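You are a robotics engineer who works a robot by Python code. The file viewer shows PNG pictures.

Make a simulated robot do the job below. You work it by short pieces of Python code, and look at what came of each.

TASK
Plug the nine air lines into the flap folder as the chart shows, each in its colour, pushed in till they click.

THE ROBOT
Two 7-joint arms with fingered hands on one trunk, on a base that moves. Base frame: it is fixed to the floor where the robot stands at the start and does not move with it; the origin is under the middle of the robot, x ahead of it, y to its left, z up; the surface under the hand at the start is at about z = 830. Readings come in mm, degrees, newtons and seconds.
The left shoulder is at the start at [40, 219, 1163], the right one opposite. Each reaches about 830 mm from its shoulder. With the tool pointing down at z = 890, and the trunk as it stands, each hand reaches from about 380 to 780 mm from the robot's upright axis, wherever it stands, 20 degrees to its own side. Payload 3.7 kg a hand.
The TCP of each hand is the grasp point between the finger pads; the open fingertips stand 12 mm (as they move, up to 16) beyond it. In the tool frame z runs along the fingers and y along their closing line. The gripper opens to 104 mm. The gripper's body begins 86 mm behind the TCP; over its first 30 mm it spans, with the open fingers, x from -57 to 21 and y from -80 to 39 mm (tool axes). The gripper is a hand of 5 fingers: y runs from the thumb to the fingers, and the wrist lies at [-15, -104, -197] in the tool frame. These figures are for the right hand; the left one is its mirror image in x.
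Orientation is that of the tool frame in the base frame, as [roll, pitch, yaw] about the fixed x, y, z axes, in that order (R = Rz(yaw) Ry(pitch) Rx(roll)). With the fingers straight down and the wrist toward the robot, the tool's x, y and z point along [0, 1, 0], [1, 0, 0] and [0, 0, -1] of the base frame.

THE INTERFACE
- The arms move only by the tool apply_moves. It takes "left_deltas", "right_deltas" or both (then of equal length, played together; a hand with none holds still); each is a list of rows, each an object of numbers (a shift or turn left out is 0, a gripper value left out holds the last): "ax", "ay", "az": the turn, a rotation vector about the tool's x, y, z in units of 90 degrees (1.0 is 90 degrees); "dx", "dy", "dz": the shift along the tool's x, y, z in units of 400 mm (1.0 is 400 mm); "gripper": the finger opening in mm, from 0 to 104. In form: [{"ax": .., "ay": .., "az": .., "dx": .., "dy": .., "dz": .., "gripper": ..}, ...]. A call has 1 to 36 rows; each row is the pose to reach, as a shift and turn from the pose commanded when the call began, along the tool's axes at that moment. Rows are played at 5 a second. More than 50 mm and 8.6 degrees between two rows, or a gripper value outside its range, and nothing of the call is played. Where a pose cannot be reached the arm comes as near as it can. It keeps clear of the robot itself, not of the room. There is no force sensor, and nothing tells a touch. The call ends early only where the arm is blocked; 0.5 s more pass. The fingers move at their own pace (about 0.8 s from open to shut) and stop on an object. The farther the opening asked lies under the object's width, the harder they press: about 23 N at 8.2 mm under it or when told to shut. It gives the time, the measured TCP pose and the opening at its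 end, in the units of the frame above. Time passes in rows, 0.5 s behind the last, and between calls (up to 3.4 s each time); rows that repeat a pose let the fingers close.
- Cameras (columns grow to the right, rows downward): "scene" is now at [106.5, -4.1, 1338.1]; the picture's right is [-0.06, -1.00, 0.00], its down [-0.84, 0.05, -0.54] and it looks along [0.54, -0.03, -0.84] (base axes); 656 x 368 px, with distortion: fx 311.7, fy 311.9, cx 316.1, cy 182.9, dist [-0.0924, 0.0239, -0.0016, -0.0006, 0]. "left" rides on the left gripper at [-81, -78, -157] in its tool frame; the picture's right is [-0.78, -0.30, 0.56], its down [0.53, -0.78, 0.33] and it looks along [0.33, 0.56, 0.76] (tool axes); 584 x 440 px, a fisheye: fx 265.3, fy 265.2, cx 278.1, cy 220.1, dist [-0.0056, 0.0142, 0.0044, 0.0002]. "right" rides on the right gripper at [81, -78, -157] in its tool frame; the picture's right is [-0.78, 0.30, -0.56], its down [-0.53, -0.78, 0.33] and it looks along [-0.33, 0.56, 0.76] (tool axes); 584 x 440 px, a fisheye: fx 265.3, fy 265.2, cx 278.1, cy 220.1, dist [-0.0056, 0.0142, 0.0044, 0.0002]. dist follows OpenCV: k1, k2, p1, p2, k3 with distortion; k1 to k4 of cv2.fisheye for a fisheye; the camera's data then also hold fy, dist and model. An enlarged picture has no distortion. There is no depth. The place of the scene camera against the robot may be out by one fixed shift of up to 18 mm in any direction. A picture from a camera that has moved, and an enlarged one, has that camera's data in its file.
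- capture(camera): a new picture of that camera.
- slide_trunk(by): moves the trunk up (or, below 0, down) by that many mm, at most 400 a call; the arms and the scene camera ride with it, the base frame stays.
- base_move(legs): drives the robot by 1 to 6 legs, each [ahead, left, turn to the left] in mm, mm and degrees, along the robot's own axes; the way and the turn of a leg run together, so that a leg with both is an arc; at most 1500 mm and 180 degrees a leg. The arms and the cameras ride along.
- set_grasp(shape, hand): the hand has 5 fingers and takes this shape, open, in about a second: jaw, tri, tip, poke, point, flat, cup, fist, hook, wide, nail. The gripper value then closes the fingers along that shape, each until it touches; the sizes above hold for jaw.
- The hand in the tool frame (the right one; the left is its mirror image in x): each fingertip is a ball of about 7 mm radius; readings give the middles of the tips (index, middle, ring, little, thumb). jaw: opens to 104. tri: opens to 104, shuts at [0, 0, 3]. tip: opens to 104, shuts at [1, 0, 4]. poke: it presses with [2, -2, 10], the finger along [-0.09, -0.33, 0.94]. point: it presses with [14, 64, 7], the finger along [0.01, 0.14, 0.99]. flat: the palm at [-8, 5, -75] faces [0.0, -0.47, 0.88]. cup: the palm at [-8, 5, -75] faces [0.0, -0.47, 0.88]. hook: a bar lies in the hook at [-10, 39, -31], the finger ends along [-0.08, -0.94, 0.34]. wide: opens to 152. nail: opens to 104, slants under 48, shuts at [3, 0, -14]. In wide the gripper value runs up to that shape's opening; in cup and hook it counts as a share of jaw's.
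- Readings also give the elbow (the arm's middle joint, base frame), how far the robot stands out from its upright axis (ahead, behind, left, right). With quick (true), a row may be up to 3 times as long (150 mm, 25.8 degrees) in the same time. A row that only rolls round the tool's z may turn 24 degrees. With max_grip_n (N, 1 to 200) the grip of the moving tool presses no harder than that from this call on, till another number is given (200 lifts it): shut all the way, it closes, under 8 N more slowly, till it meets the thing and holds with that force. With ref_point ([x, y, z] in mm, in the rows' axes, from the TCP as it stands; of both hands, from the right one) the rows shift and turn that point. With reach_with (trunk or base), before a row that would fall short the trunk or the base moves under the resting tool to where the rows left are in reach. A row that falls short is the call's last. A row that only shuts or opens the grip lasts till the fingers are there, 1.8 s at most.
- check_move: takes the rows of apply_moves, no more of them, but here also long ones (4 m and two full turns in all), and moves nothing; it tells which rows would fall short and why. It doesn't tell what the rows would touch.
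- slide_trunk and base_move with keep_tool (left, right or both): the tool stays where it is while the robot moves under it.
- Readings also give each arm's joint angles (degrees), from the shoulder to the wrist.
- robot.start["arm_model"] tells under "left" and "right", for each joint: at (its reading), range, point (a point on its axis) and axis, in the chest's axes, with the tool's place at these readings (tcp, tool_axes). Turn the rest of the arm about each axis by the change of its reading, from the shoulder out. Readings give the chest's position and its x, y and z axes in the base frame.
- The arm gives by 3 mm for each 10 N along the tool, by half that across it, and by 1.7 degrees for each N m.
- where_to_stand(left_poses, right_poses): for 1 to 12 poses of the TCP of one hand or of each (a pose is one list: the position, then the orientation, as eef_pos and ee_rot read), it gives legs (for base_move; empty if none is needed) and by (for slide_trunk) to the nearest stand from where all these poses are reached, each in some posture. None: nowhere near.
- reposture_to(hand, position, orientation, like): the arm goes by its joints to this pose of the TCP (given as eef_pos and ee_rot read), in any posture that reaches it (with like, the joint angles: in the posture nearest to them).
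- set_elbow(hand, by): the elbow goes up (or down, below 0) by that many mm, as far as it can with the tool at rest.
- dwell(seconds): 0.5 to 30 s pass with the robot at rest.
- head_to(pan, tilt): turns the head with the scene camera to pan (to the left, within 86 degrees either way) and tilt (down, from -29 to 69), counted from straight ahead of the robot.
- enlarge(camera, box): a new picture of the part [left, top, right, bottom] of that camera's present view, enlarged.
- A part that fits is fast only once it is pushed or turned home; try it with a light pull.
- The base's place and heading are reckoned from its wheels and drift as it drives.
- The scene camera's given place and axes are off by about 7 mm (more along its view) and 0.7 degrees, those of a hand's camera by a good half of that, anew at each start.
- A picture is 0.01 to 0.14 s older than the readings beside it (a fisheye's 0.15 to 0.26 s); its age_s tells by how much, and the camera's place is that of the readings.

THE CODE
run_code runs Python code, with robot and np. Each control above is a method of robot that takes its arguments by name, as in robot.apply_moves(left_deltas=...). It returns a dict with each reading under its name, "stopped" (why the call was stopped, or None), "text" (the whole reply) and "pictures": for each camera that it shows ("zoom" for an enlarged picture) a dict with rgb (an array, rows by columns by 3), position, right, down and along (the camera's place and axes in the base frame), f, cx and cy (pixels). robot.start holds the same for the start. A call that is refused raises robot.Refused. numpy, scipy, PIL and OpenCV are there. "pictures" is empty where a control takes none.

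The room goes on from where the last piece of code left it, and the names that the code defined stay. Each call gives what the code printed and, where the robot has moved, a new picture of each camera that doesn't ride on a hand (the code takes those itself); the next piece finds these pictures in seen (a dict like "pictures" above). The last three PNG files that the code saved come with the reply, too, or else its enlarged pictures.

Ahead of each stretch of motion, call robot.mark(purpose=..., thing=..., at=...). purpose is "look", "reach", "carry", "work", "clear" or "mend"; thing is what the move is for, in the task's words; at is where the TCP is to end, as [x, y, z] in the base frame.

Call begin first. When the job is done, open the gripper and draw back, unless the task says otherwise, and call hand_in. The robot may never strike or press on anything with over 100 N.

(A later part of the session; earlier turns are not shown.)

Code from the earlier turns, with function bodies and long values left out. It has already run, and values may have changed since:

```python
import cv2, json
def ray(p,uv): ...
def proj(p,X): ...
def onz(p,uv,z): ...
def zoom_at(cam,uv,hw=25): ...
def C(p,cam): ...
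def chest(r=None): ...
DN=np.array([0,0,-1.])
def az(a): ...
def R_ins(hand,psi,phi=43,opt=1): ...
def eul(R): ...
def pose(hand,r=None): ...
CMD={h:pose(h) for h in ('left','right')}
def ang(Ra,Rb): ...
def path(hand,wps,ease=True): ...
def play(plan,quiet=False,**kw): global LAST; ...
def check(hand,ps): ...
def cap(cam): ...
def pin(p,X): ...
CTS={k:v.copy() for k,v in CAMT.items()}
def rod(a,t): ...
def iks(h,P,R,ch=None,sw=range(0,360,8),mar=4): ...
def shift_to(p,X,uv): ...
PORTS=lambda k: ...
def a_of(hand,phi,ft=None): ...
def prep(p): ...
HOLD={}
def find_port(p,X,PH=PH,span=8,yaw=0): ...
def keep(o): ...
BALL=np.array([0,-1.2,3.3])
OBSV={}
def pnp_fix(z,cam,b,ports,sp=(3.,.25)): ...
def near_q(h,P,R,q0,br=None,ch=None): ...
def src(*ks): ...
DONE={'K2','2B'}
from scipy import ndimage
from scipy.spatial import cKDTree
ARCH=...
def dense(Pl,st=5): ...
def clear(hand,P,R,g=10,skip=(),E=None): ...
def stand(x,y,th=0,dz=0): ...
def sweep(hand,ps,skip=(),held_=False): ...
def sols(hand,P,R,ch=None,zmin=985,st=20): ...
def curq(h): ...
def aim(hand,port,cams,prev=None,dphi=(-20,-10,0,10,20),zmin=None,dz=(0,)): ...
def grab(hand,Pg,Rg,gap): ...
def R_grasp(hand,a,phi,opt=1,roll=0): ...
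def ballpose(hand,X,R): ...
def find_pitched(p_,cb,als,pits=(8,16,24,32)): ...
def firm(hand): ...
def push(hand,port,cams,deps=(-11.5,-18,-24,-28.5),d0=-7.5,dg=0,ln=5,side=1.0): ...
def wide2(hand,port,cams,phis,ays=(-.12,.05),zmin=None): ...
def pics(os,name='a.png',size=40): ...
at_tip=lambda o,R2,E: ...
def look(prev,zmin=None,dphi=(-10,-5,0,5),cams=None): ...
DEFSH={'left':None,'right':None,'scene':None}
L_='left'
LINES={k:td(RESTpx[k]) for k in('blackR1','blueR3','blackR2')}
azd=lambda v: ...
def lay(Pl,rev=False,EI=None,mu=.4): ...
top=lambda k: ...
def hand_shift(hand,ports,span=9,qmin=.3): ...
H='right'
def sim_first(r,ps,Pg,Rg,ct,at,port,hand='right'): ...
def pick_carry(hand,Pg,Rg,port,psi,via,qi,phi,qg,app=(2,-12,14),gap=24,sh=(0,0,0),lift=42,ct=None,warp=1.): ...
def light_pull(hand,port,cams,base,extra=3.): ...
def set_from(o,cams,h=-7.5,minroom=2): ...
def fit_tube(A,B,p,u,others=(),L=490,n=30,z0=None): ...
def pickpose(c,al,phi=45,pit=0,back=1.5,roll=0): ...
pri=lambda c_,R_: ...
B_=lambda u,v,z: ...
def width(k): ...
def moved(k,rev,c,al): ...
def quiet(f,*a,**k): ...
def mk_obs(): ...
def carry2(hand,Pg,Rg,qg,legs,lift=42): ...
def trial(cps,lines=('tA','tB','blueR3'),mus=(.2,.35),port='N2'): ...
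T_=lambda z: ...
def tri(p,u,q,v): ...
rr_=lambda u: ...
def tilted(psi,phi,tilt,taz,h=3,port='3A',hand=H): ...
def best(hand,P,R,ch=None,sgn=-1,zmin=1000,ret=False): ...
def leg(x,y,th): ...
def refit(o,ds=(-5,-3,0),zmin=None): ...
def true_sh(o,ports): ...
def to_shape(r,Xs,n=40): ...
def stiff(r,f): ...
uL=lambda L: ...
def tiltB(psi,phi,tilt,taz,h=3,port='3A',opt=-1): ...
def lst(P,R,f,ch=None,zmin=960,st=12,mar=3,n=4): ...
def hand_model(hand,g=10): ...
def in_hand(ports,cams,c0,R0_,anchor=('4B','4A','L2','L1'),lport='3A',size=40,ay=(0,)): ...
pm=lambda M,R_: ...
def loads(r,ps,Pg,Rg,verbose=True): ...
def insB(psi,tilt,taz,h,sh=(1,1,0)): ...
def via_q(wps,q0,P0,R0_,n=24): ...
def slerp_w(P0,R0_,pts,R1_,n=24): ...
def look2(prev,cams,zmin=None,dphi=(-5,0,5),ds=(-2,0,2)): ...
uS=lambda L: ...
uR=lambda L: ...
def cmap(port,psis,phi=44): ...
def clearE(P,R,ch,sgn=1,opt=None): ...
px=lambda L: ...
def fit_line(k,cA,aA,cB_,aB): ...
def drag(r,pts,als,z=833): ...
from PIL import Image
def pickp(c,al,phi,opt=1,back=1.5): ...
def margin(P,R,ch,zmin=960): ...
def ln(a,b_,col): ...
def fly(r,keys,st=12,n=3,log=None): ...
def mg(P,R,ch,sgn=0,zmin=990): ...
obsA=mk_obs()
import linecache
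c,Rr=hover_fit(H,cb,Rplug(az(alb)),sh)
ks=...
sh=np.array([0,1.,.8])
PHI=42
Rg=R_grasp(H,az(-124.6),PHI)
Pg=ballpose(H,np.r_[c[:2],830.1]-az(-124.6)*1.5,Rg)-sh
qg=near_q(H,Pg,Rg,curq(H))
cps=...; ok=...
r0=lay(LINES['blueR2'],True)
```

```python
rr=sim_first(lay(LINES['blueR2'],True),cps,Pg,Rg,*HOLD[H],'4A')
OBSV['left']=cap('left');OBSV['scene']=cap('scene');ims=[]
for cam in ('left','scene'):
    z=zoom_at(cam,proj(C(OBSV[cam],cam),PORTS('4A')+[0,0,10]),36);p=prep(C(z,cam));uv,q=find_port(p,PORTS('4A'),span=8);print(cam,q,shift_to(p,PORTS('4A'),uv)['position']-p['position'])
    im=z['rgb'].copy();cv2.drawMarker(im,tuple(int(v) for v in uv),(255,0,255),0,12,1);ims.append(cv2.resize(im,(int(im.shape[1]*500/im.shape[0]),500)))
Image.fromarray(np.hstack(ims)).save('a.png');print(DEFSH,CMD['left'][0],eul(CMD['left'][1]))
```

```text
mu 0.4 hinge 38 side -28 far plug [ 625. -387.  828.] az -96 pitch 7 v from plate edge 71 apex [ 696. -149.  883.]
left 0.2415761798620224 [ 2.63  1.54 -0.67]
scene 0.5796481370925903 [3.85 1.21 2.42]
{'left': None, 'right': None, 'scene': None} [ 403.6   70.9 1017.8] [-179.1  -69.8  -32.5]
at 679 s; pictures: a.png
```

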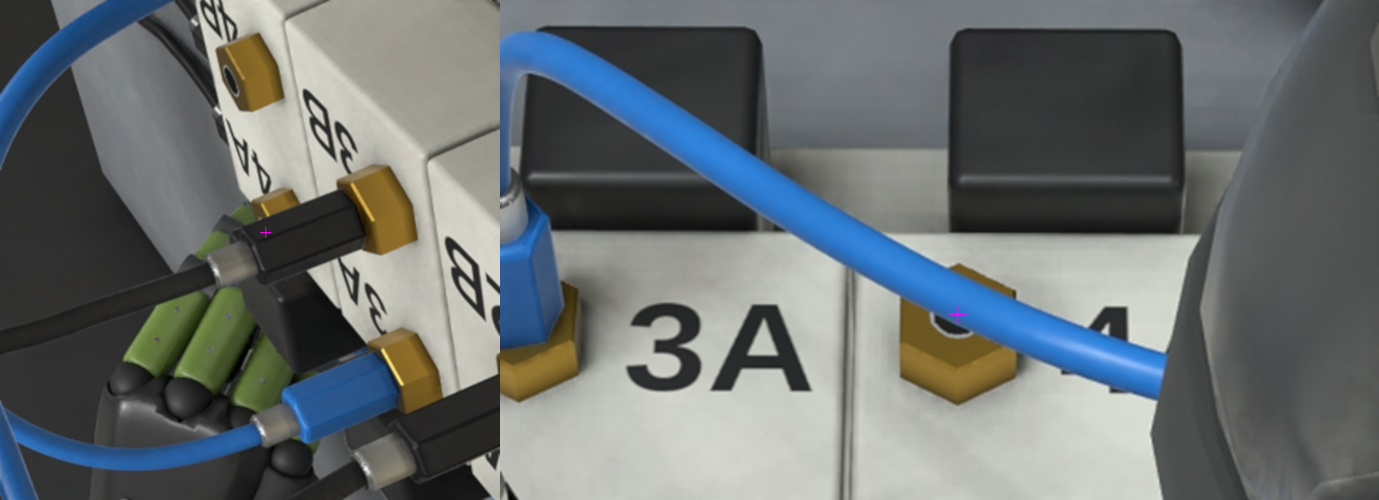

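```python
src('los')
for c_,a_ in (((625,-387,830),-96),((650,-400,830),-90),((600,-370,830),-105)): print(c_,a_,[int(mg(*pickp(np.array(c_),a_,p),chest(),1)[0]) for p in (30,35,40,45)])
OB=cKDTree(np.vstack([dense(v,2) for v in ARCH.values()]));OP=cKDTree(np.vstack([PORTS(k)+np.array([[0,0,z_] for z_ in range(0,37,2)]) for k in DONE]))
def view_room(cam,port):
    m=99
    for z_ in (0,10,22):
        X=PORTS(port)+[0,0,z_];L=X+(cam-X)*np.linspace(.03,.95,150)[:,None];m=min(m,(OB.query(L)[0]-3).min(),(OP.query(L)[0]-8).min())
    return m
res=[]
for x in range(300,421,20):
    for y in range(60,301,30):
        for z in (990,1020,1050,1080,1110):
            for psi in (-50,-30):
                R=R_ins(L_,psi,20);P=np.array([x,y,z],float);cam=P+R@CTS[L_];v=view_room(cam,'4A')
                if v>6:
                    cl=clear(L_,P,R,22)
                    if min(cl[:3])>12: d=PORTS('4A')-cam;res.append((round(v),round(view_room(cam,'4B')),round(view_room(cam,'L1')),(x,y,z,psi),cam.round(),round(np.linalg.norm(d)),round(azd(-d)),int(min(cl[:3])),round(np.linalg.norm(P-CMD[L_][0]))))
res.sort(key=lambda r:-r[0])
for r_ in res[:25]: print(r_)
```

```text
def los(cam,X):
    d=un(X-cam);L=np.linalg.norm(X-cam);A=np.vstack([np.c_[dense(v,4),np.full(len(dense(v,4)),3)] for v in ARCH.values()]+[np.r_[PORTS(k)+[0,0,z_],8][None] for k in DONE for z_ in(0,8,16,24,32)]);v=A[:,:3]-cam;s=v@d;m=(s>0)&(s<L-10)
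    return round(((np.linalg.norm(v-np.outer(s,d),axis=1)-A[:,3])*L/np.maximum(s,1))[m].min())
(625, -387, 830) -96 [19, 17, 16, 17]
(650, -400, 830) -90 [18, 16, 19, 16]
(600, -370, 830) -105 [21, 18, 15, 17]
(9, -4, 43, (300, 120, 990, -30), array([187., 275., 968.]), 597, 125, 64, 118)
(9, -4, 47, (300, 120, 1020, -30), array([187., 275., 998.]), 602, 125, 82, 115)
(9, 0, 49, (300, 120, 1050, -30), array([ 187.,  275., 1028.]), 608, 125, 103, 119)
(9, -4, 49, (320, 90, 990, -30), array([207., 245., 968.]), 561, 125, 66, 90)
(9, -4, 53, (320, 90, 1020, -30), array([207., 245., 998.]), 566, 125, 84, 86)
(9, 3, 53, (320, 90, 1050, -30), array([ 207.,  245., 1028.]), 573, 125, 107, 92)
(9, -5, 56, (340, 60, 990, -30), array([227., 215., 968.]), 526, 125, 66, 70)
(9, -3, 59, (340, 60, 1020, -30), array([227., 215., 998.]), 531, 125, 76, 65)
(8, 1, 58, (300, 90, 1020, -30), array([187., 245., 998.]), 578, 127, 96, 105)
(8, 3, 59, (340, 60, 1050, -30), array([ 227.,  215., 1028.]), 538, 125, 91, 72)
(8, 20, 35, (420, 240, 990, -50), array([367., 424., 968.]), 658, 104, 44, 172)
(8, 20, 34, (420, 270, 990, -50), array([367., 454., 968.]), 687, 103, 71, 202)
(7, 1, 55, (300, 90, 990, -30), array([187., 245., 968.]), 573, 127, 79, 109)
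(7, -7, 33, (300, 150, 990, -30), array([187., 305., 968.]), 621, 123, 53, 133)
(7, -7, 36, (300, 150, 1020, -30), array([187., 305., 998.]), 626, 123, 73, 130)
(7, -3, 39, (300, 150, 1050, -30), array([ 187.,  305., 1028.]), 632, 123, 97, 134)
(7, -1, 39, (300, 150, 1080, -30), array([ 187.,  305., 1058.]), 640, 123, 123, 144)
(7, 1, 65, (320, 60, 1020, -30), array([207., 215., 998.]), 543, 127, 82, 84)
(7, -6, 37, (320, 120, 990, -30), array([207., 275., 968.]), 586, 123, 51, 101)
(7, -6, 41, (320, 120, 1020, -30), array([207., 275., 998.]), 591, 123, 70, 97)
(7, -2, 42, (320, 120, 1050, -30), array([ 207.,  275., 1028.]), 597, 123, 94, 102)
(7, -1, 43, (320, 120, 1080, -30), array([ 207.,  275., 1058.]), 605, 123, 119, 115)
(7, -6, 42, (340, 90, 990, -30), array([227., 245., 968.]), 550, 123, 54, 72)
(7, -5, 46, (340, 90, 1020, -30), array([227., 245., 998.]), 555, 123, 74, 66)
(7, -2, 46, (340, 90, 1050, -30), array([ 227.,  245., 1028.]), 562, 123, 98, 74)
at 679 s; pictures: none, as the robot has not moved
```

```python
PLo=np.array([335,68,1045.]);RLo=R_ins(L_,-30,20);print(view_room(PLo+RLo@CTS[L_],'4A'))
lps=path(L_,[(PLo,RLo,22,12)]);sweep(L_,lps);t=check(L_,lps);print(t)
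if ok and 'every row' in t:
    robot.mark(purpose='reach',thing='blue air line plug for port 4A',at=[float(v) for v in Pg])
    g_=grab(H,Pg,Rg,21);print(g_)
    if g_:
        robot.mark(purpose='carry',thing='blue air line plug to port 4A',at=[float(v) for v in cps[-1][0]])
        play({H:cps[:2]},quiet=True)
        if firm(H):
            r=play({H:cps[2:],L_:lps});OBSV['scene']=cap('scene');OBSV['left']=cap('left');print(firm(H))
            o=wide2(H,'4A',('right','left'),(15,25,35,45));pics([o])
        else: print('SLIPPED')
Image.fromarray(np.hstack([cap('left')['rgb'],cap('right')['rgb']])).resize((1752,660)).save('b.png')
```

```text
9.277719391138053
hard  98 99 99 99 99 99 99
plugs 73 82 91 99 99 99 99
arch  64 71 78 84 88 93 97
tips  71 72 73 76 79 83 87
every row is in reach
left 
right t 681.3 pos [ 602.4 -349.3  833.7] err [-0.88  1.84  1.95] rot err 0.47 gap 6.6 q [ 49.  74. -91.  52. -60. 104.  68.] elbow [540.0, -358.0, 1148.6] chest z 1218.6
tips [  0.8   9.    3.7   0.1 -11.7   1.7]
True
tips [  0.8   9.    3.7   0.1 -12.1   2.8]
right t 686.9 pos [ 521.6 -209.2  927.7] err [-1.85  0.65  0.53] rot err 0.14 gap 6.5 q [  72.  130. -119.  126.  -15.   31.    2.] elbow [331.8, -528.8, 1267.8] chest z 1219.4
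left t 686.9 pos [ 334.3   69.4 1046.7] err [-0.7  1.4  1.7] rot err 0.27 gap 23.7 q [ 48.  31. -57. 114. -63.  61.  46.] elbow [-41.2, 320.4, 1038.8] chest z 1219.4
tips [  0.8   9.    3.7   0.1 -12.1   2.8]
True
t 686.9 tip [ 0.5 -1.6 12.3] uv 0.8 -1.5 tilt 9.2 phi 33.1 axis [-0.09 -0.13 -0.99] ct [ 1.5 -1.5  7.4] [(107, 147), (77, 95)] [0.45 0.73] [1.1 0.8 2.3] [  0.8   9.    3.7   0.1 -12.1   2.8]
at 688 s; pictures: scene, a.png, b.png
```

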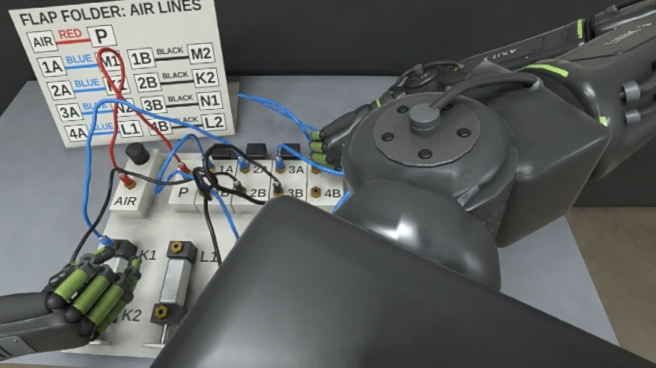

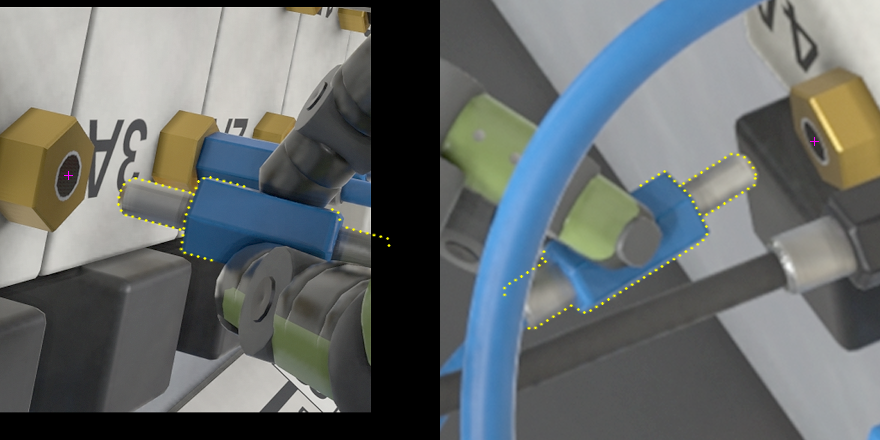

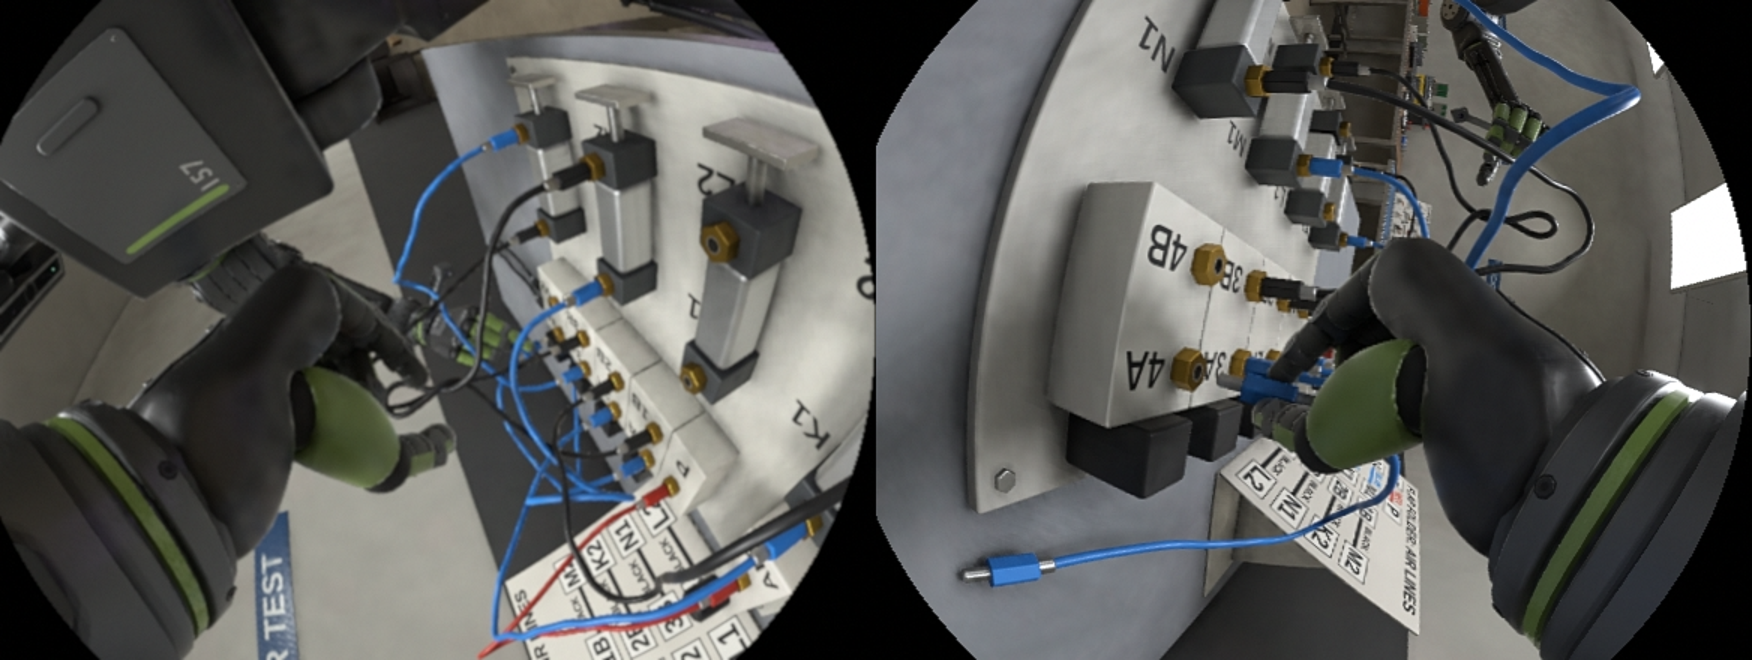

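```python
cams=('right','left')
robot.mark(purpose='carry',thing='blue air line plug into the mouth of port 4A',at=[float(v) for v in PORTS('4A')+[0,0,22]])
os_=set_from(o,cams);pics(os_)
```

```text
t 688.7 tip [-0.6 -0.3  3.5] tilt 0.6 phi 32.6 axis [-0.01 -0.01 -1.  ] ct [ 1.4 -1.3  7.6] [(111, 148), (64, 94)] [0.44 0.74] [0.6 0.5 2.3] [  0.8   9.    3.7   0.1 -12.1   2.8]
rate -0.3
right t 691.2 pos [ 517.1 -210.5  912.5] err [-3.64  1.82  5.47] rot err 0.55 gap 6.6 q [  86.  134. -133.  121.  -13.   38.  -11.] elbow [305.7, -536.7, 1219.3] chest z 1219.7
t 691.2 tip [-3.   2.3 -0.4] tilt 1.9 phi 32.5 ct [ 0.3 -0.9  5.8] ay -0.01 [(101, 131), (72, 89)] q [0.28 0.61] sh [-0.8  2.5  7.5] tips [  0.6  10.1   3.6   0.4 -10.6   2.1] (3.7+0.2 s)
at 691 s; pictures: scene, a.png
```

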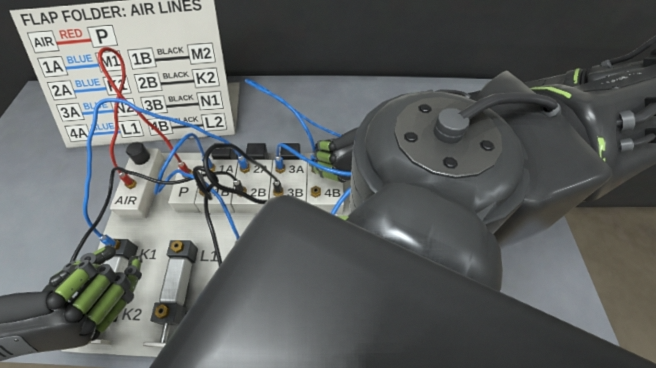

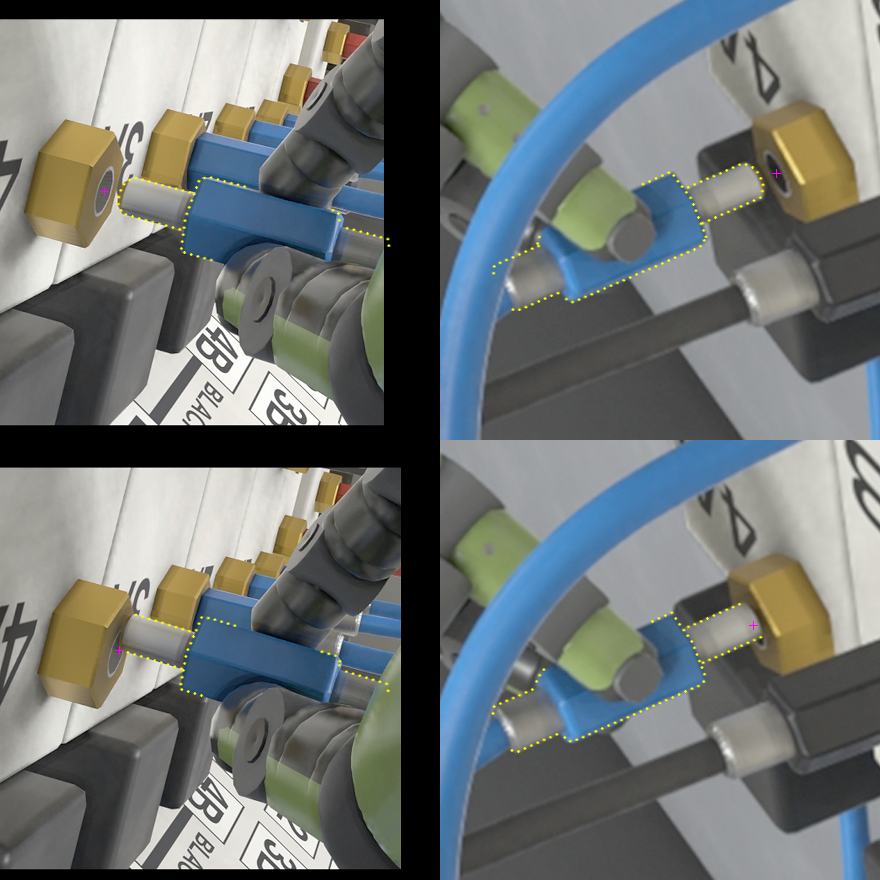

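```python
o4=os_[-1];P,R=CMD[H]
robot.mark(purpose='mend',thing='blue air line plug that landed on the rim of port 4A',at=[float(v) for v in P+[1,-1,9]])
r=play({H:[(P+[0,0,5],R,0),(P+[.8,-.6,9.5],R,0),(P+[.8,-.6,9.5],R,0)]})
o5=look(os_[0],dphi=np.array([-8,-4,0,4]),cams=cams);pics([o5]);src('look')
```

```text
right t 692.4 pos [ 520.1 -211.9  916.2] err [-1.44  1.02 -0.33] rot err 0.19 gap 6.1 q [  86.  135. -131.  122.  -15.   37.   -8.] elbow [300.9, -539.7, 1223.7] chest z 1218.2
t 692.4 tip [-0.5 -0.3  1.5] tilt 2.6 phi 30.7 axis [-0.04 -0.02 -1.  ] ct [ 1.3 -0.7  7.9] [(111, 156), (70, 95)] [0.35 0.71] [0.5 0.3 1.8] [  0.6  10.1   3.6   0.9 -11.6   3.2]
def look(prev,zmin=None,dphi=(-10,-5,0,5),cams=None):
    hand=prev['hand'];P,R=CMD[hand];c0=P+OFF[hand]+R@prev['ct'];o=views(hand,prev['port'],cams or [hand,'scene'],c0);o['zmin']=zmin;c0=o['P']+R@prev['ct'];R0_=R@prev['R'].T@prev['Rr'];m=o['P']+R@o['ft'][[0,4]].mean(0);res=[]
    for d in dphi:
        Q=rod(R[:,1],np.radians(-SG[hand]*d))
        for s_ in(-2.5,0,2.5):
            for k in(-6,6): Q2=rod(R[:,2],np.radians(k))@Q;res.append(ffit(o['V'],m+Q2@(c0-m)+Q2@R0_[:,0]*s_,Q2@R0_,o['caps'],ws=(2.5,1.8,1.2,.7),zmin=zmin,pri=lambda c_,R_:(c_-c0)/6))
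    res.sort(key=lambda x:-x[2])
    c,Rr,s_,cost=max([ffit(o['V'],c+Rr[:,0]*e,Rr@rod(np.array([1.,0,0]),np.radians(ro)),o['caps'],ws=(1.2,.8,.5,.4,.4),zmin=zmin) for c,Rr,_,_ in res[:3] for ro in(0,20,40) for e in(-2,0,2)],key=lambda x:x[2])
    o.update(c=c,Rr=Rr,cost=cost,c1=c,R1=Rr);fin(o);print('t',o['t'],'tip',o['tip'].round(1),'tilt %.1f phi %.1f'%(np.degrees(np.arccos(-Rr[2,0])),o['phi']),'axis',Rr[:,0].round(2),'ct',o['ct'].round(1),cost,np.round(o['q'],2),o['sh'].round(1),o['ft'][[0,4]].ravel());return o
at 693 s; pictures: scene, a.png
```

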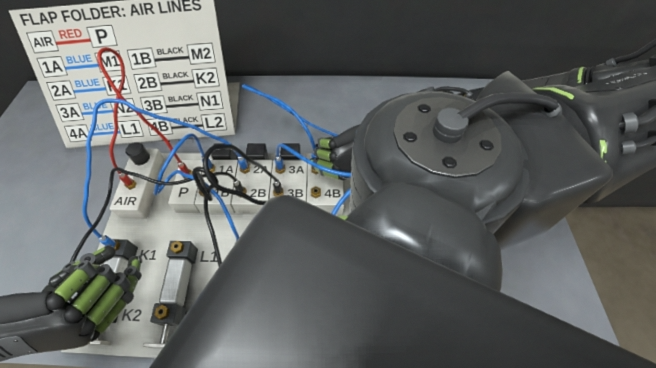

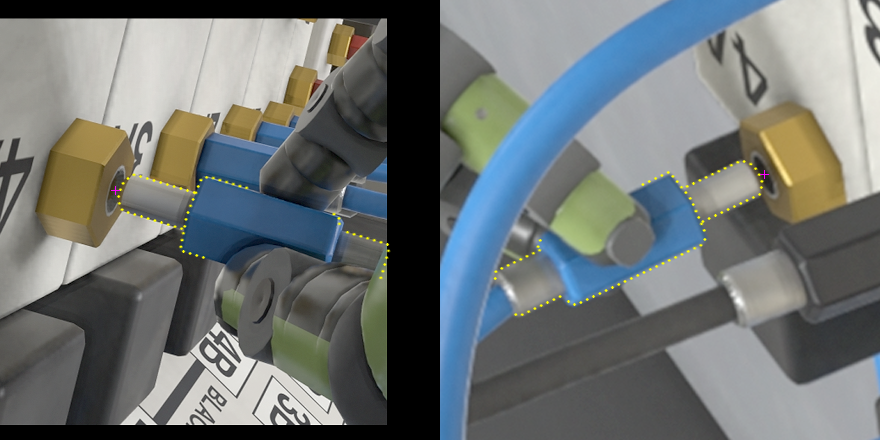

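```python
keep(o5);R=o5['R']
robot.mark(purpose='carry',thing='blue air line plug into the mouth of port 4A',at=[float(v) for v in PORTS('4A')+[0,0,22]])
ps=[at_tip(o5,R,np.array([0.1,0,z_])) for z_ in (1.2,-.5,-2.5,-5,-7)]
r=play({H:ps});o6=aim(H,'4A',cams,prev=o5,zmin=PORTS('4A')[2],dz=(0,3.5,7));pics([o6])
```

```text
right t 694.0 pos [ 519.9 -210.   910.7] err [-2.23  2.6   2.63] rot err 0.16 gap 6.1 q [  87.  134. -133.  121.  -15.   38.  -10.] elbow [303.7, -540.0, 1216.7] chest z 1220.3
t 694.0 tip [-0.1  0.1 -4.3] tilt 2.5 phi 30.7 ct [ 1.2 -0.8  7.6] ay -0.05 [(81, 133), (66, 80)] q [0.31 0.64] sh [0.  1.1 4.2] tips [  0.6  10.1   3.6  -0.6 -12.2   2.8] (3.4+0.2 s)
at 694 s; pictures: scene, a.png
```

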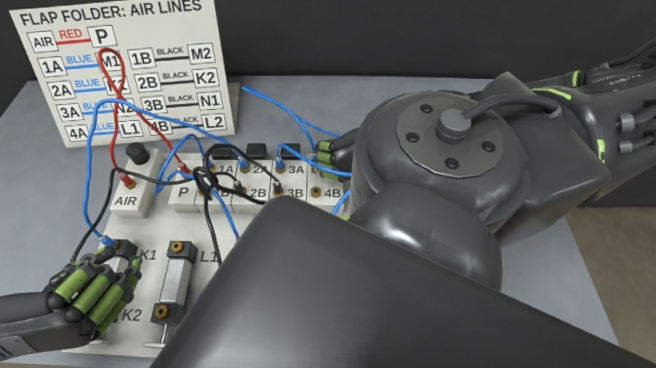

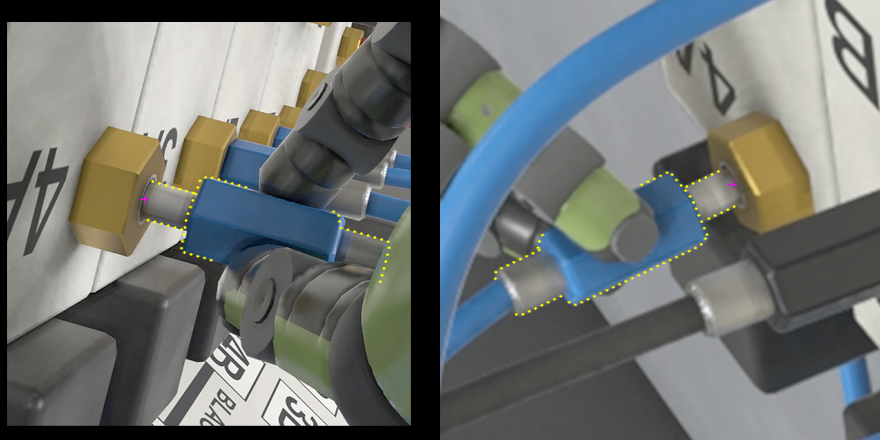

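```python
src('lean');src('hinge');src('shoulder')
base=np.array([-1.4,1.0,-.2])
o7=push(H,'4A',cams,deps=(-11.5,-17,-22,-26),d0=-7);pics([o7])
```

```text
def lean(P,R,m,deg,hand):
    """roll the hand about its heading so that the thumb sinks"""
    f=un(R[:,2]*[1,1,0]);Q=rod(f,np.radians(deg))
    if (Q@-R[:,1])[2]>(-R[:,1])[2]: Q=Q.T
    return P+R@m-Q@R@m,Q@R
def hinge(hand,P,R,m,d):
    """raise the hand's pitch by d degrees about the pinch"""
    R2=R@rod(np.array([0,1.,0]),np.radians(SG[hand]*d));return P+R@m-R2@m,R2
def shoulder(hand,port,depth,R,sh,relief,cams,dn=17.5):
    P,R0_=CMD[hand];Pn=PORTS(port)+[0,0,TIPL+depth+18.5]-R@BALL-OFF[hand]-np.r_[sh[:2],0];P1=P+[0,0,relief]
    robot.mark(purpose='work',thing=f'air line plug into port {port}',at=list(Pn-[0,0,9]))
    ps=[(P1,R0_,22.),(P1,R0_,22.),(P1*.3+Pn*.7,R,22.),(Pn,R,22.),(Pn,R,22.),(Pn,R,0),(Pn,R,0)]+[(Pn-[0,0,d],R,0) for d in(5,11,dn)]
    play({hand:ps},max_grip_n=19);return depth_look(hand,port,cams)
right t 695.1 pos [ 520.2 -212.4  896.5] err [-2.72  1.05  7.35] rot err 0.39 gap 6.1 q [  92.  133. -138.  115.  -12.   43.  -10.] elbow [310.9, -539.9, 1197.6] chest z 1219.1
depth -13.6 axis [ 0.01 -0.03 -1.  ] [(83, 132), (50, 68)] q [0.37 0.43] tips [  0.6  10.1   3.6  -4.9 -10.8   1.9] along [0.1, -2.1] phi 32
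at 695 s; pictures: scene, a.png
```

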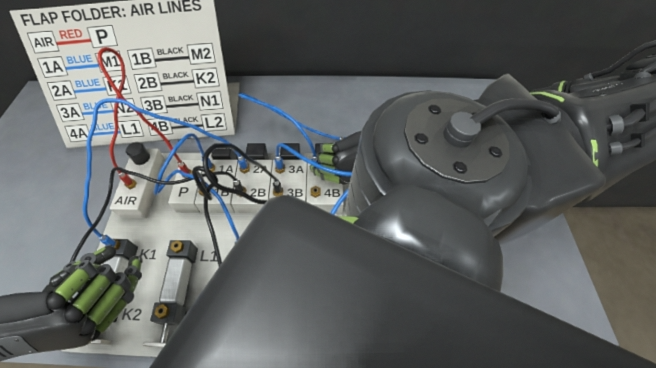

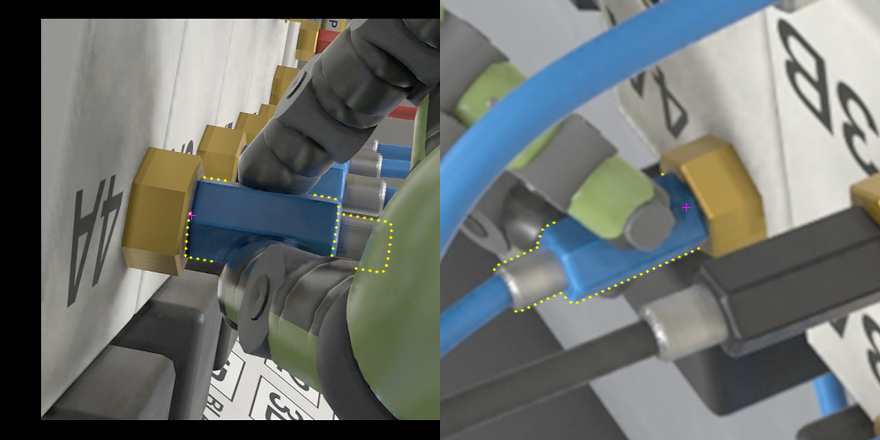

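```python
o8=light_pull(H,'4A',cams,base,extra=3.);pics([o8])
Image.fromarray(np.hstack([cap('left')['rgb'],cap('right')['rgb']])).resize((1752,660)).save('b.png')
```

```text
pull: give [-2.5  0.1 -0.2] depth -13.6 axis [-0.01 -0.03 -1.  ] [(82, 123), (53, 66)] q [0.39 0.45] tips [  1.8  10.1   3.5  -2.9 -10.6   1.7] along [-0.6, -2.6] phi 32
at 696 s; pictures: scene, a.png, b.png
```

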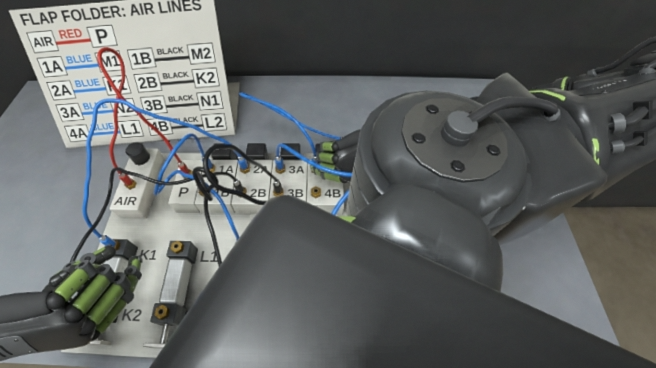

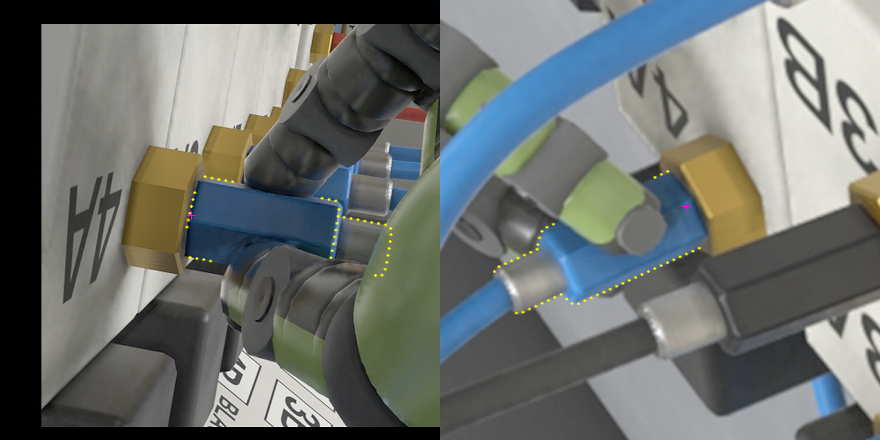

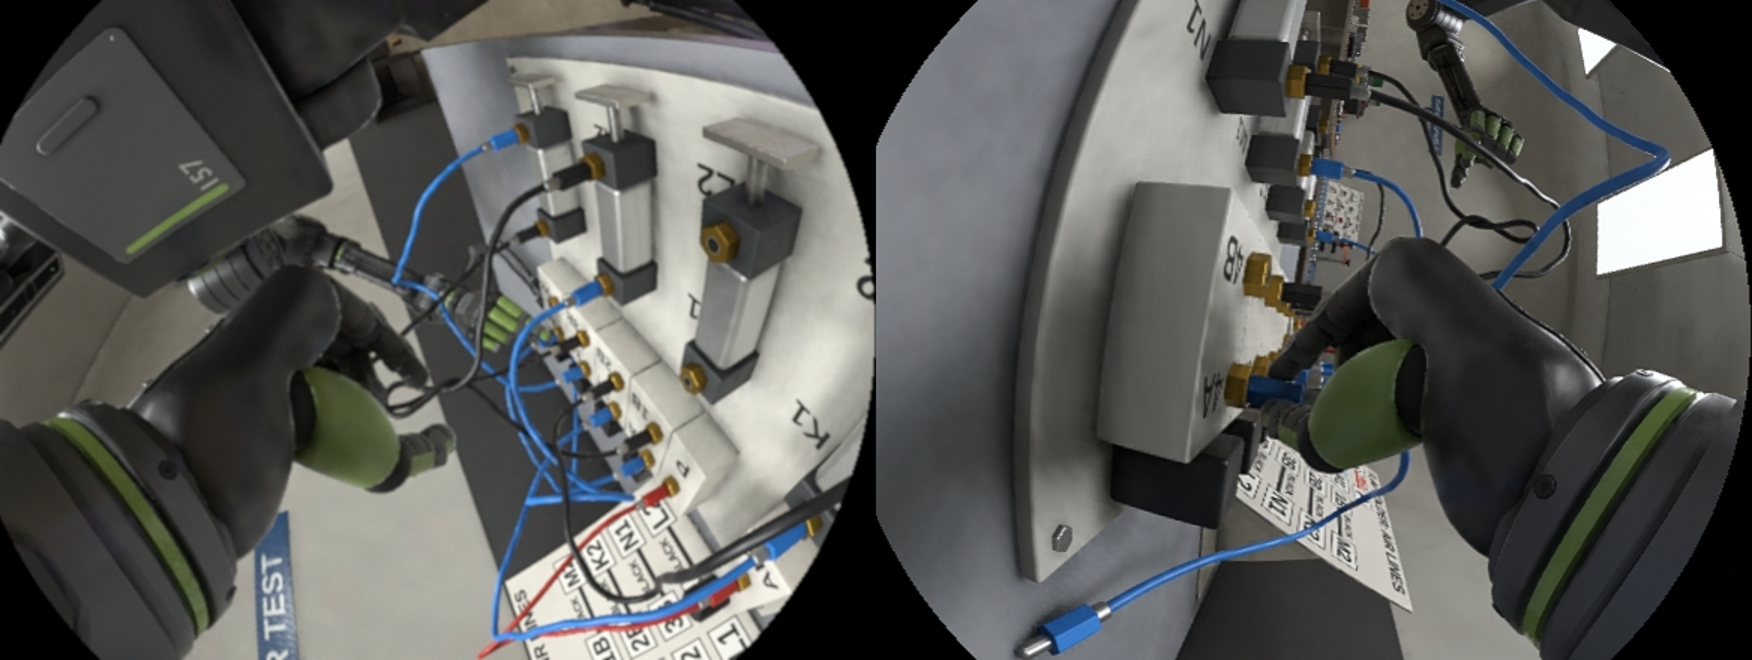

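```python
DONE.add('4A');o8sh=o8['sh'];print(o8sh,o8['P'],pose(H)[0])
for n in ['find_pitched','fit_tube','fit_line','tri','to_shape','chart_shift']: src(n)
b=cap('right');pb=C(b,'right');X=onz(pb,np.array([(1070-876)/1.5,628/1.5]),831.);print(X)
z=zoom_at('right',proj(pb,X),45);Image.fromarray(z['rgb']).save('a.png')
s=cap('scene');Image.fromarray(zoom_at('scene',(285,125),70)['rgb']).save('b.png')
```

```text
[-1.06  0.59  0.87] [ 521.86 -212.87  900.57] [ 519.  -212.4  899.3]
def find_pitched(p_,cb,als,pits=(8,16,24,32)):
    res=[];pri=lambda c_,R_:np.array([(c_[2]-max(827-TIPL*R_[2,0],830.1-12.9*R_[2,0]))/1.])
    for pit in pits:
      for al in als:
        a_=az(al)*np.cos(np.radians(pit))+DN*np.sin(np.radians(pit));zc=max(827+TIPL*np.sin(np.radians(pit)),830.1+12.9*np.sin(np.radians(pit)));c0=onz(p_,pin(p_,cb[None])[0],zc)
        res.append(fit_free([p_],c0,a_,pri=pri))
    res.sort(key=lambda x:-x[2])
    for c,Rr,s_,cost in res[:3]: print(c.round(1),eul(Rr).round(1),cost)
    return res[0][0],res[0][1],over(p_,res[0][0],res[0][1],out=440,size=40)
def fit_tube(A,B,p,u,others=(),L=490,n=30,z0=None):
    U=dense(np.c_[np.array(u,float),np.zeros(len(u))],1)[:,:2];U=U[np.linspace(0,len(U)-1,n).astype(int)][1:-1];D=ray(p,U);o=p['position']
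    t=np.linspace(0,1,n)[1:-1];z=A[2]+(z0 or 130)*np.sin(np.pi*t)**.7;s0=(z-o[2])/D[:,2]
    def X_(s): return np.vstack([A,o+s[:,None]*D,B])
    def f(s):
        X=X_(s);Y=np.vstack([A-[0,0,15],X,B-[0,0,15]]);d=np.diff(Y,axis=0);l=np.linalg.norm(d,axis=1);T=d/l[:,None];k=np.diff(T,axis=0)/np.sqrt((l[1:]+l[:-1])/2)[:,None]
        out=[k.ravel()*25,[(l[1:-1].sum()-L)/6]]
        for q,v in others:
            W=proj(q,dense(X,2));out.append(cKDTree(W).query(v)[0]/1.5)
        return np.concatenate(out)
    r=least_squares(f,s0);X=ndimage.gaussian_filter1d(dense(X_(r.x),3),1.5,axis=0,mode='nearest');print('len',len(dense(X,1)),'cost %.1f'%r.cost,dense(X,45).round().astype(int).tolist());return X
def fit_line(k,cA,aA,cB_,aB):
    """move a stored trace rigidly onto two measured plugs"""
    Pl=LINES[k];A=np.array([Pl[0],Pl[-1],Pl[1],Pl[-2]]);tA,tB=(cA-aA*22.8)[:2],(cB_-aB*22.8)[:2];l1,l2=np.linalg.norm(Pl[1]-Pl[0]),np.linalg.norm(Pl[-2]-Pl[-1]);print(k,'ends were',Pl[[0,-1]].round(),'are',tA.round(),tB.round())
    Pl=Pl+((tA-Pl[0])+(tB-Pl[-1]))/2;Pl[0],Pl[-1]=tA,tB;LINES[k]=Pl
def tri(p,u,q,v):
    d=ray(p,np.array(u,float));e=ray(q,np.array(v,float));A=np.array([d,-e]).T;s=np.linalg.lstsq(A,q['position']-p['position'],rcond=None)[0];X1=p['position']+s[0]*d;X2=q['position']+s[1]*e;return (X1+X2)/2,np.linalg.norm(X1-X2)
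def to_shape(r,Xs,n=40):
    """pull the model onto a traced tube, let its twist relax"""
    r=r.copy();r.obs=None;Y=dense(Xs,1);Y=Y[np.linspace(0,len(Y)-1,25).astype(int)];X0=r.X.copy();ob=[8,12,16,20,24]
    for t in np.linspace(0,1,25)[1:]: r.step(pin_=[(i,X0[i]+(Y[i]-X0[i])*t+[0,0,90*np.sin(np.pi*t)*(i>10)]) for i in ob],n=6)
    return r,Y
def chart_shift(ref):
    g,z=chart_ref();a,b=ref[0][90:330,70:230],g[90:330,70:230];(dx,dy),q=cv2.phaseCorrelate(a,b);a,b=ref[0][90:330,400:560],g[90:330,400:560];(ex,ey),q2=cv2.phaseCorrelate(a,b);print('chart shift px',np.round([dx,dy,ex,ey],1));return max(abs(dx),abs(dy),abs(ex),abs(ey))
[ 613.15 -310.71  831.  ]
at 696 s; pictures: a.png, b.png
```

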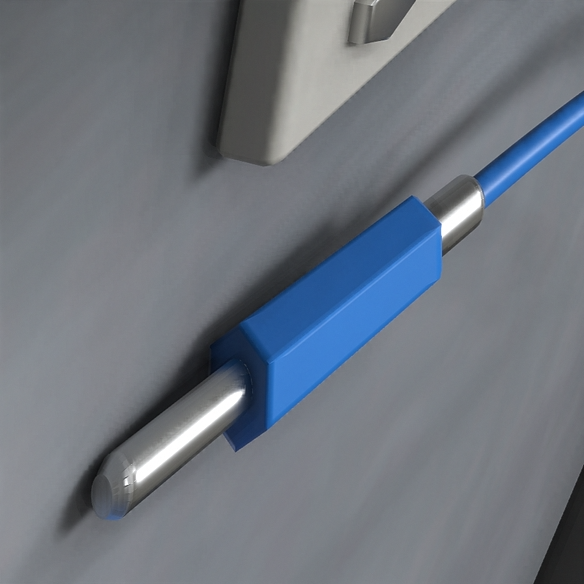

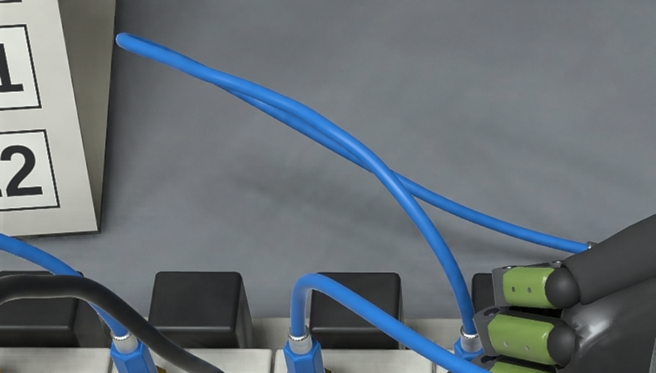

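```python
p_=prep(C(z,'right'))
cF,RF,im=find_pitched(p_,X,(-115,-105,-95,-85),pits=(4,12,20));Image.fromarray(im).save('a.png')
# trace of the loop in both cameras
s=cap('scene');zs=zoom_at('scene',(285,125),70);ps_=pnp_fix(zs,'scene',s,('4B','L2','L1'));ps_=prep(ps_)
us=[(467,338),(455,285),(420,220),(375,160),(310,110),(220,75),(150,50),(120,40),(150,52),(230,92),(320,140),(400,182),(480,220),(540,238),(588,247)]
ur=np.array([(1405,455),(1403,478),(1385,492),(1345,505),(1310,527),(1270,543),(1210,555),(1160,575),(1108,607)],float);ur=(ur-[876,0])/1.5
pr=C(b,'right')
for u in us:
    d=ray(ps_,np.array(u,float));L=ps_['position']+np.linspace(350,800,900)[:,None]*d;U=dense(np.c_[ur,np.zeros(len(ur))],.5)[:,:2];e=cKDTree(U).query(proj(pr,L))[0];i=e.argmin();print(u,L[i].round(),round(e[i],1))
print([round(float(v),1) for v in onz(pr,np.array([(1036-876)/1.5,580/1.5]),823.4)])
```

```text
[ 613.2 -311.   831.1] [  17.4   16.2 -107.7] [(278, 304)]
[ 613.1 -311.   831.1] [  17.4   16.2 -107.8] [(278, 304)]
[ 612.6 -311.3  831.3] [  17.4   16.3 -107.6] [(243, 307)]
scene tied to ['4B', 'L2', 'L1'] [ 3.71  0.75 -0.77  0.02 -0.17  0.01]
(467, 338) [ 511. -203.  936.] 59.6
(455, 285) [ 529. -202.  948.] 33.8
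(420, 220) [ 662. -211.  837.] 8.1
(375, 160) [ 639. -188.  909.] 0.0
(310, 110) [ 608. -160.  976.] 1.6
(220, 75) [ 623. -127.  987.] 0.1
(150, 50) [ 655. -101.  978.] 0.1
(120, 40) [666. -89. 976.] 0.0
(150, 52) [ 657. -101.  975.] 0.1
(230, 92) [ 676. -130.  929.] 0.0
(320, 140) [ 667. -167.  899.] 0.1
(400, 182) [ 565. -188.  972.] 0.1
(480, 220) [ 659. -242.  833.] 0.1
(540, 238) [ 587. -253.  897.] 0.1
(588, 247) [ 542. -260.  940.] 0.1
[581.5, -313.1, 823.4]
at 696 s; pictures: a.png
```

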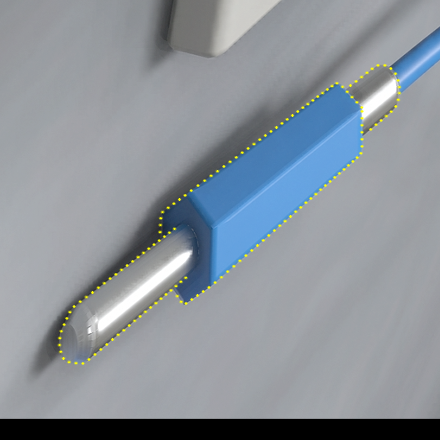

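```python
X4=PORTS('4A');aF=RF[:,0];cF0=onz(p_,pin(p_,cF[None])[0],834.3);print(cF0)
LOOP4=np.array([X4+[0,0,36],X4+[5,4,60],[560,-190,972],[608,-160,985],[640,-115,987],[666,-89,974],[676,-112,945],[672,-140,920],[660,-185,888],[640,-235,860],cF0-aF*23])
ARCH['4A']=ndimage.gaussian_filter1d(dense(LOOP4,3),2,axis=0,mode='nearest')
def holdpose(c_,psi,pitch,phi=45):
    """hand pose with the plug's middle at c_, nose pitched down by pitch, hand heading psi once upright"""
    a_=az(psi+180)*np.cos(np.radians(pitch))+DN*np.sin(np.radians(pitch));R=rod(az(psi+270),np.radians(pitch))@R_grasp(H,az(psi+180),phi);return np.array(c_,float)-R@(BALL+a_of(H,phi)*1.5),R
P_,R_=holdpose((0,0,0),0,90);print(ang(R_,R_ins(H,0,45)))
tests=[('L1-10',tiltB(-10,42,0,0,h=-14,port='L1',opt=1)),('L1+0',tiltB(0,42,0,0,h=10,port='L1',opt=1)),('abv',holdpose((370,60,1050),0,80)),('mid',holdpose((380,-50,1135),20,70)),('mid2',holdpose((430,-190,1120),40,55)),('W',holdpose((520,-310,1000),60,35)),('L2',tiltB(35,42,0,0,h=0,port='L2',opt=1))]
print([t[0] for t in tests])
for x,y,th in [(-40,-200,15),(-100,-200,15),(-60,-120,0),(-100,-120,10),(-40,-100,-10),(-60,-50,0),(-100,-250,25),(-130,-150,20),(-80,-160,5)]:
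    print((x,y,th),[[int(mg(P,R,stand(x,y,th,dz),1)[0]) for _,(P,R) in tests] for dz in (50,0)])
print('here',[int(mg(P,R,chest(),1)[0]) for _,(P,R) in tests])
```

```text
[ 606.73 -314.05  834.3 ]
1.5524349348620542e-14
['L1-10', 'L1+0', 'abv', 'mid', 'mid2', 'W', 'L2']
(-40, -200, 15) [[9, 7, 24, 23, 41, 10, 11], [13, 13, 23, 25, 39, 6, 15]]
(-100, -200, 15) [[10, 7, 21, 31, 38, 0, 22], [14, 14, 19, 33, 33, 0, 26]]
(-60, -120, 0) [[4, 0, 21, 41, 34, 0, 27], [9, 8, 18, 44, 31, 0, 30]]
(-100, -120, 10) [[4, 0, 24, 40, 32, 0, 28], [10, 8, 19, 42, 28, 0, 31]]
(-40, -100, -10) [[0, 0, 14, 39, 33, 0, 25], [6, 9, 13, 38, 28, 0, 25]]
(-60, -50, 0) [[0, 0, 25, 37, 29, 0, 32], [3, 5, 21, 41, 26, 0, 27]]
(-100, -250, 25) [[13, 11, 25, 23, 38, 0, 16], [17, 16, 19, 28, 38, 0, 20]]
(-130, -150, 20) [[5, 0, 21, 37, 33, 0, 26], [11, 9, 16, 39, 27, 0, 29]]
(-80, -160, 5) [[7, 4, 18, 37, 35, 0, 26], [12, 12, 15, 40, 31, 0, 29]]
here [7, 2, 0, 0, 4, 27, 0]
at 696 s; pictures: none, as the robot has not moved
```

```python
tests[5]=('W',holdpose((490,-300,1000),60,45))
for x,y,th in [(-40,-230,15),(-70,-250,20),(-40,-280,25),(-70,-300,30),(0,-280,20),(-20,-320,15)]:
    print((x,y,th),[[int(mg(P,R,stand(x,y,th,dz),1)[0]) for _,(P,R) in tests] for dz in (0,-60,-120)])
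ch=stand(-50,-260,22,-50)
for nm,(P,R) in tests[:6]:
    print(nm);S=[(q,E) for q,E in iks(H,P,R,ch,sw=range(0,360,15),mar=8) if E[2]>990 and q[5]>0 and q[2]<40]
    for q,E in sorted(S,key=lambda s:s[1][2]): print('   ',q.round(),E.round())
```

```text
(-40, -230, 15) [[11, 14, 18, 26, 40, 20, 15], [14, 18, 14, 30, 35, 16, 14], [15, 17, 4, 29, 30, 9, 18]]
(-70, -250, 20) [[13, 15, 19, 25, 40, 20, 18], [17, 20, 10, 31, 33, 13, 17], [17, 19, 7, 31, 28, 7, 21]]
(-40, -280, 25) [[12, 16, 21, 18, 41, 26, 11], [16, 21, 16, 26, 39, 20, 15], [18, 20, 6, 25, 32, 15, 20]]
(-70, -300, 30) [[17, 19, 22, 21, 39, 23, 14], [20, 24, 13, 24, 37, 17, 16], [21, 21, 6, 27, 29, 13, 19]]
(0, -280, 20) [[7, 12, 16, 21, 45, 27, 8], [9, 14, 15, 23, 41, 24, 14], [10, 15, 9, 22, 35, 18, 15]]
(-20, -320, 15) [[0, 3, 4, 25, 43, 25, 9], [0, 3, 3, 25, 40, 21, 9], [0, 3, 0, 25, 34, 14, 9]]
L1-10
    [  84.   -4.  -97.   83. -153.   73. -153.] [ 341. -291. 1084.]
    [  93.   -6. -108.   83. -146.   67. -144.] [ 337. -282. 1131.]
    [ 102.  -10. -118.   83. -139.   61. -135.] [ 321. -267. 1175.]
L1+0
    [  87.    1.  -97.   88. -150.   65. -160.] [ 356. -318. 1102.]
    [  97.   -1. -108.   88. -144.   59. -150.] [ 350. -309. 1153.]
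    [ 106.   -5. -118.   88. -140.   52. -139.] [ 332. -294. 1199.]
    [ 115.  -10. -128.   88. -136.   45. -129.] [ 304. -275. 1238.]
abv
    [ 116.    1. -100.   88. -109.   57. -160.] [ 327. -329. 1256.]
    [ 126.   -2. -111.   88. -101.   46. -156.] [ 298. -326. 1299.]
    [ 135.   -6. -122.   88.  -92.   36. -154.] [ 260. -316. 1333.]
    [ 143.  -12. -132.   88.  -80.   25. -156.] [ 217. -301. 1356.]
mid
    [  80.    2.  -32.   94. -117.  105.  153.] [ 361. -334. 1081.]
    [  86.   11.  -44.   94. -106.   94.  158.] [ 376. -374. 1114.]
    [ 95.  18. -56.  94. -96.  83. 160.] [ 380. -409. 1156.]
    [105.  22. -70.  94. -87.  72. 160.] [ 373. -437. 1202.]
    [116.  25. -86.  94. -76.  61. 158.] [ 356. -455. 1251.]
    [ 128.   24. -101.   94.  -64.   50.  154.] [ 330. -463. 1297.]
    [ 138.   21. -116.   94.  -47.   41.  145.] [ 295. -459. 1340.]
    [ 148.   15. -129.   94.  -25.   34.  130.] [ 256. -445. 1374.]
mid2
    [ 92.  32. -52.  81. -68. 100. 128.] [ 382. -489. 1139.]
    [101.  37. -69.  81. -57.  91. 123.] [ 373. -514. 1179.]
    [113.  38. -88.  81. -46.  83. 117.] [ 357. -528. 1221.]
    [ 125.   37. -107.   81.  -33.   77.  109.] [ 338. -531. 1264.]
    [ 135.   33. -124.   81.  -20.   72.  100.] [ 314. -522. 1305.]
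W
    [ 97.  40. -86.  64. -51. 106.  85.] [ 372. -531. 1152.]
    [ 107.   40. -106.   64.  -40.  100.   79.] [ 366. -530. 1189.]
    [ 116.   36. -124.   64.  -28.   96.   72.] [ 358. -520. 1224.]
at 696 s; pictures: none, as the robot has not moved
```

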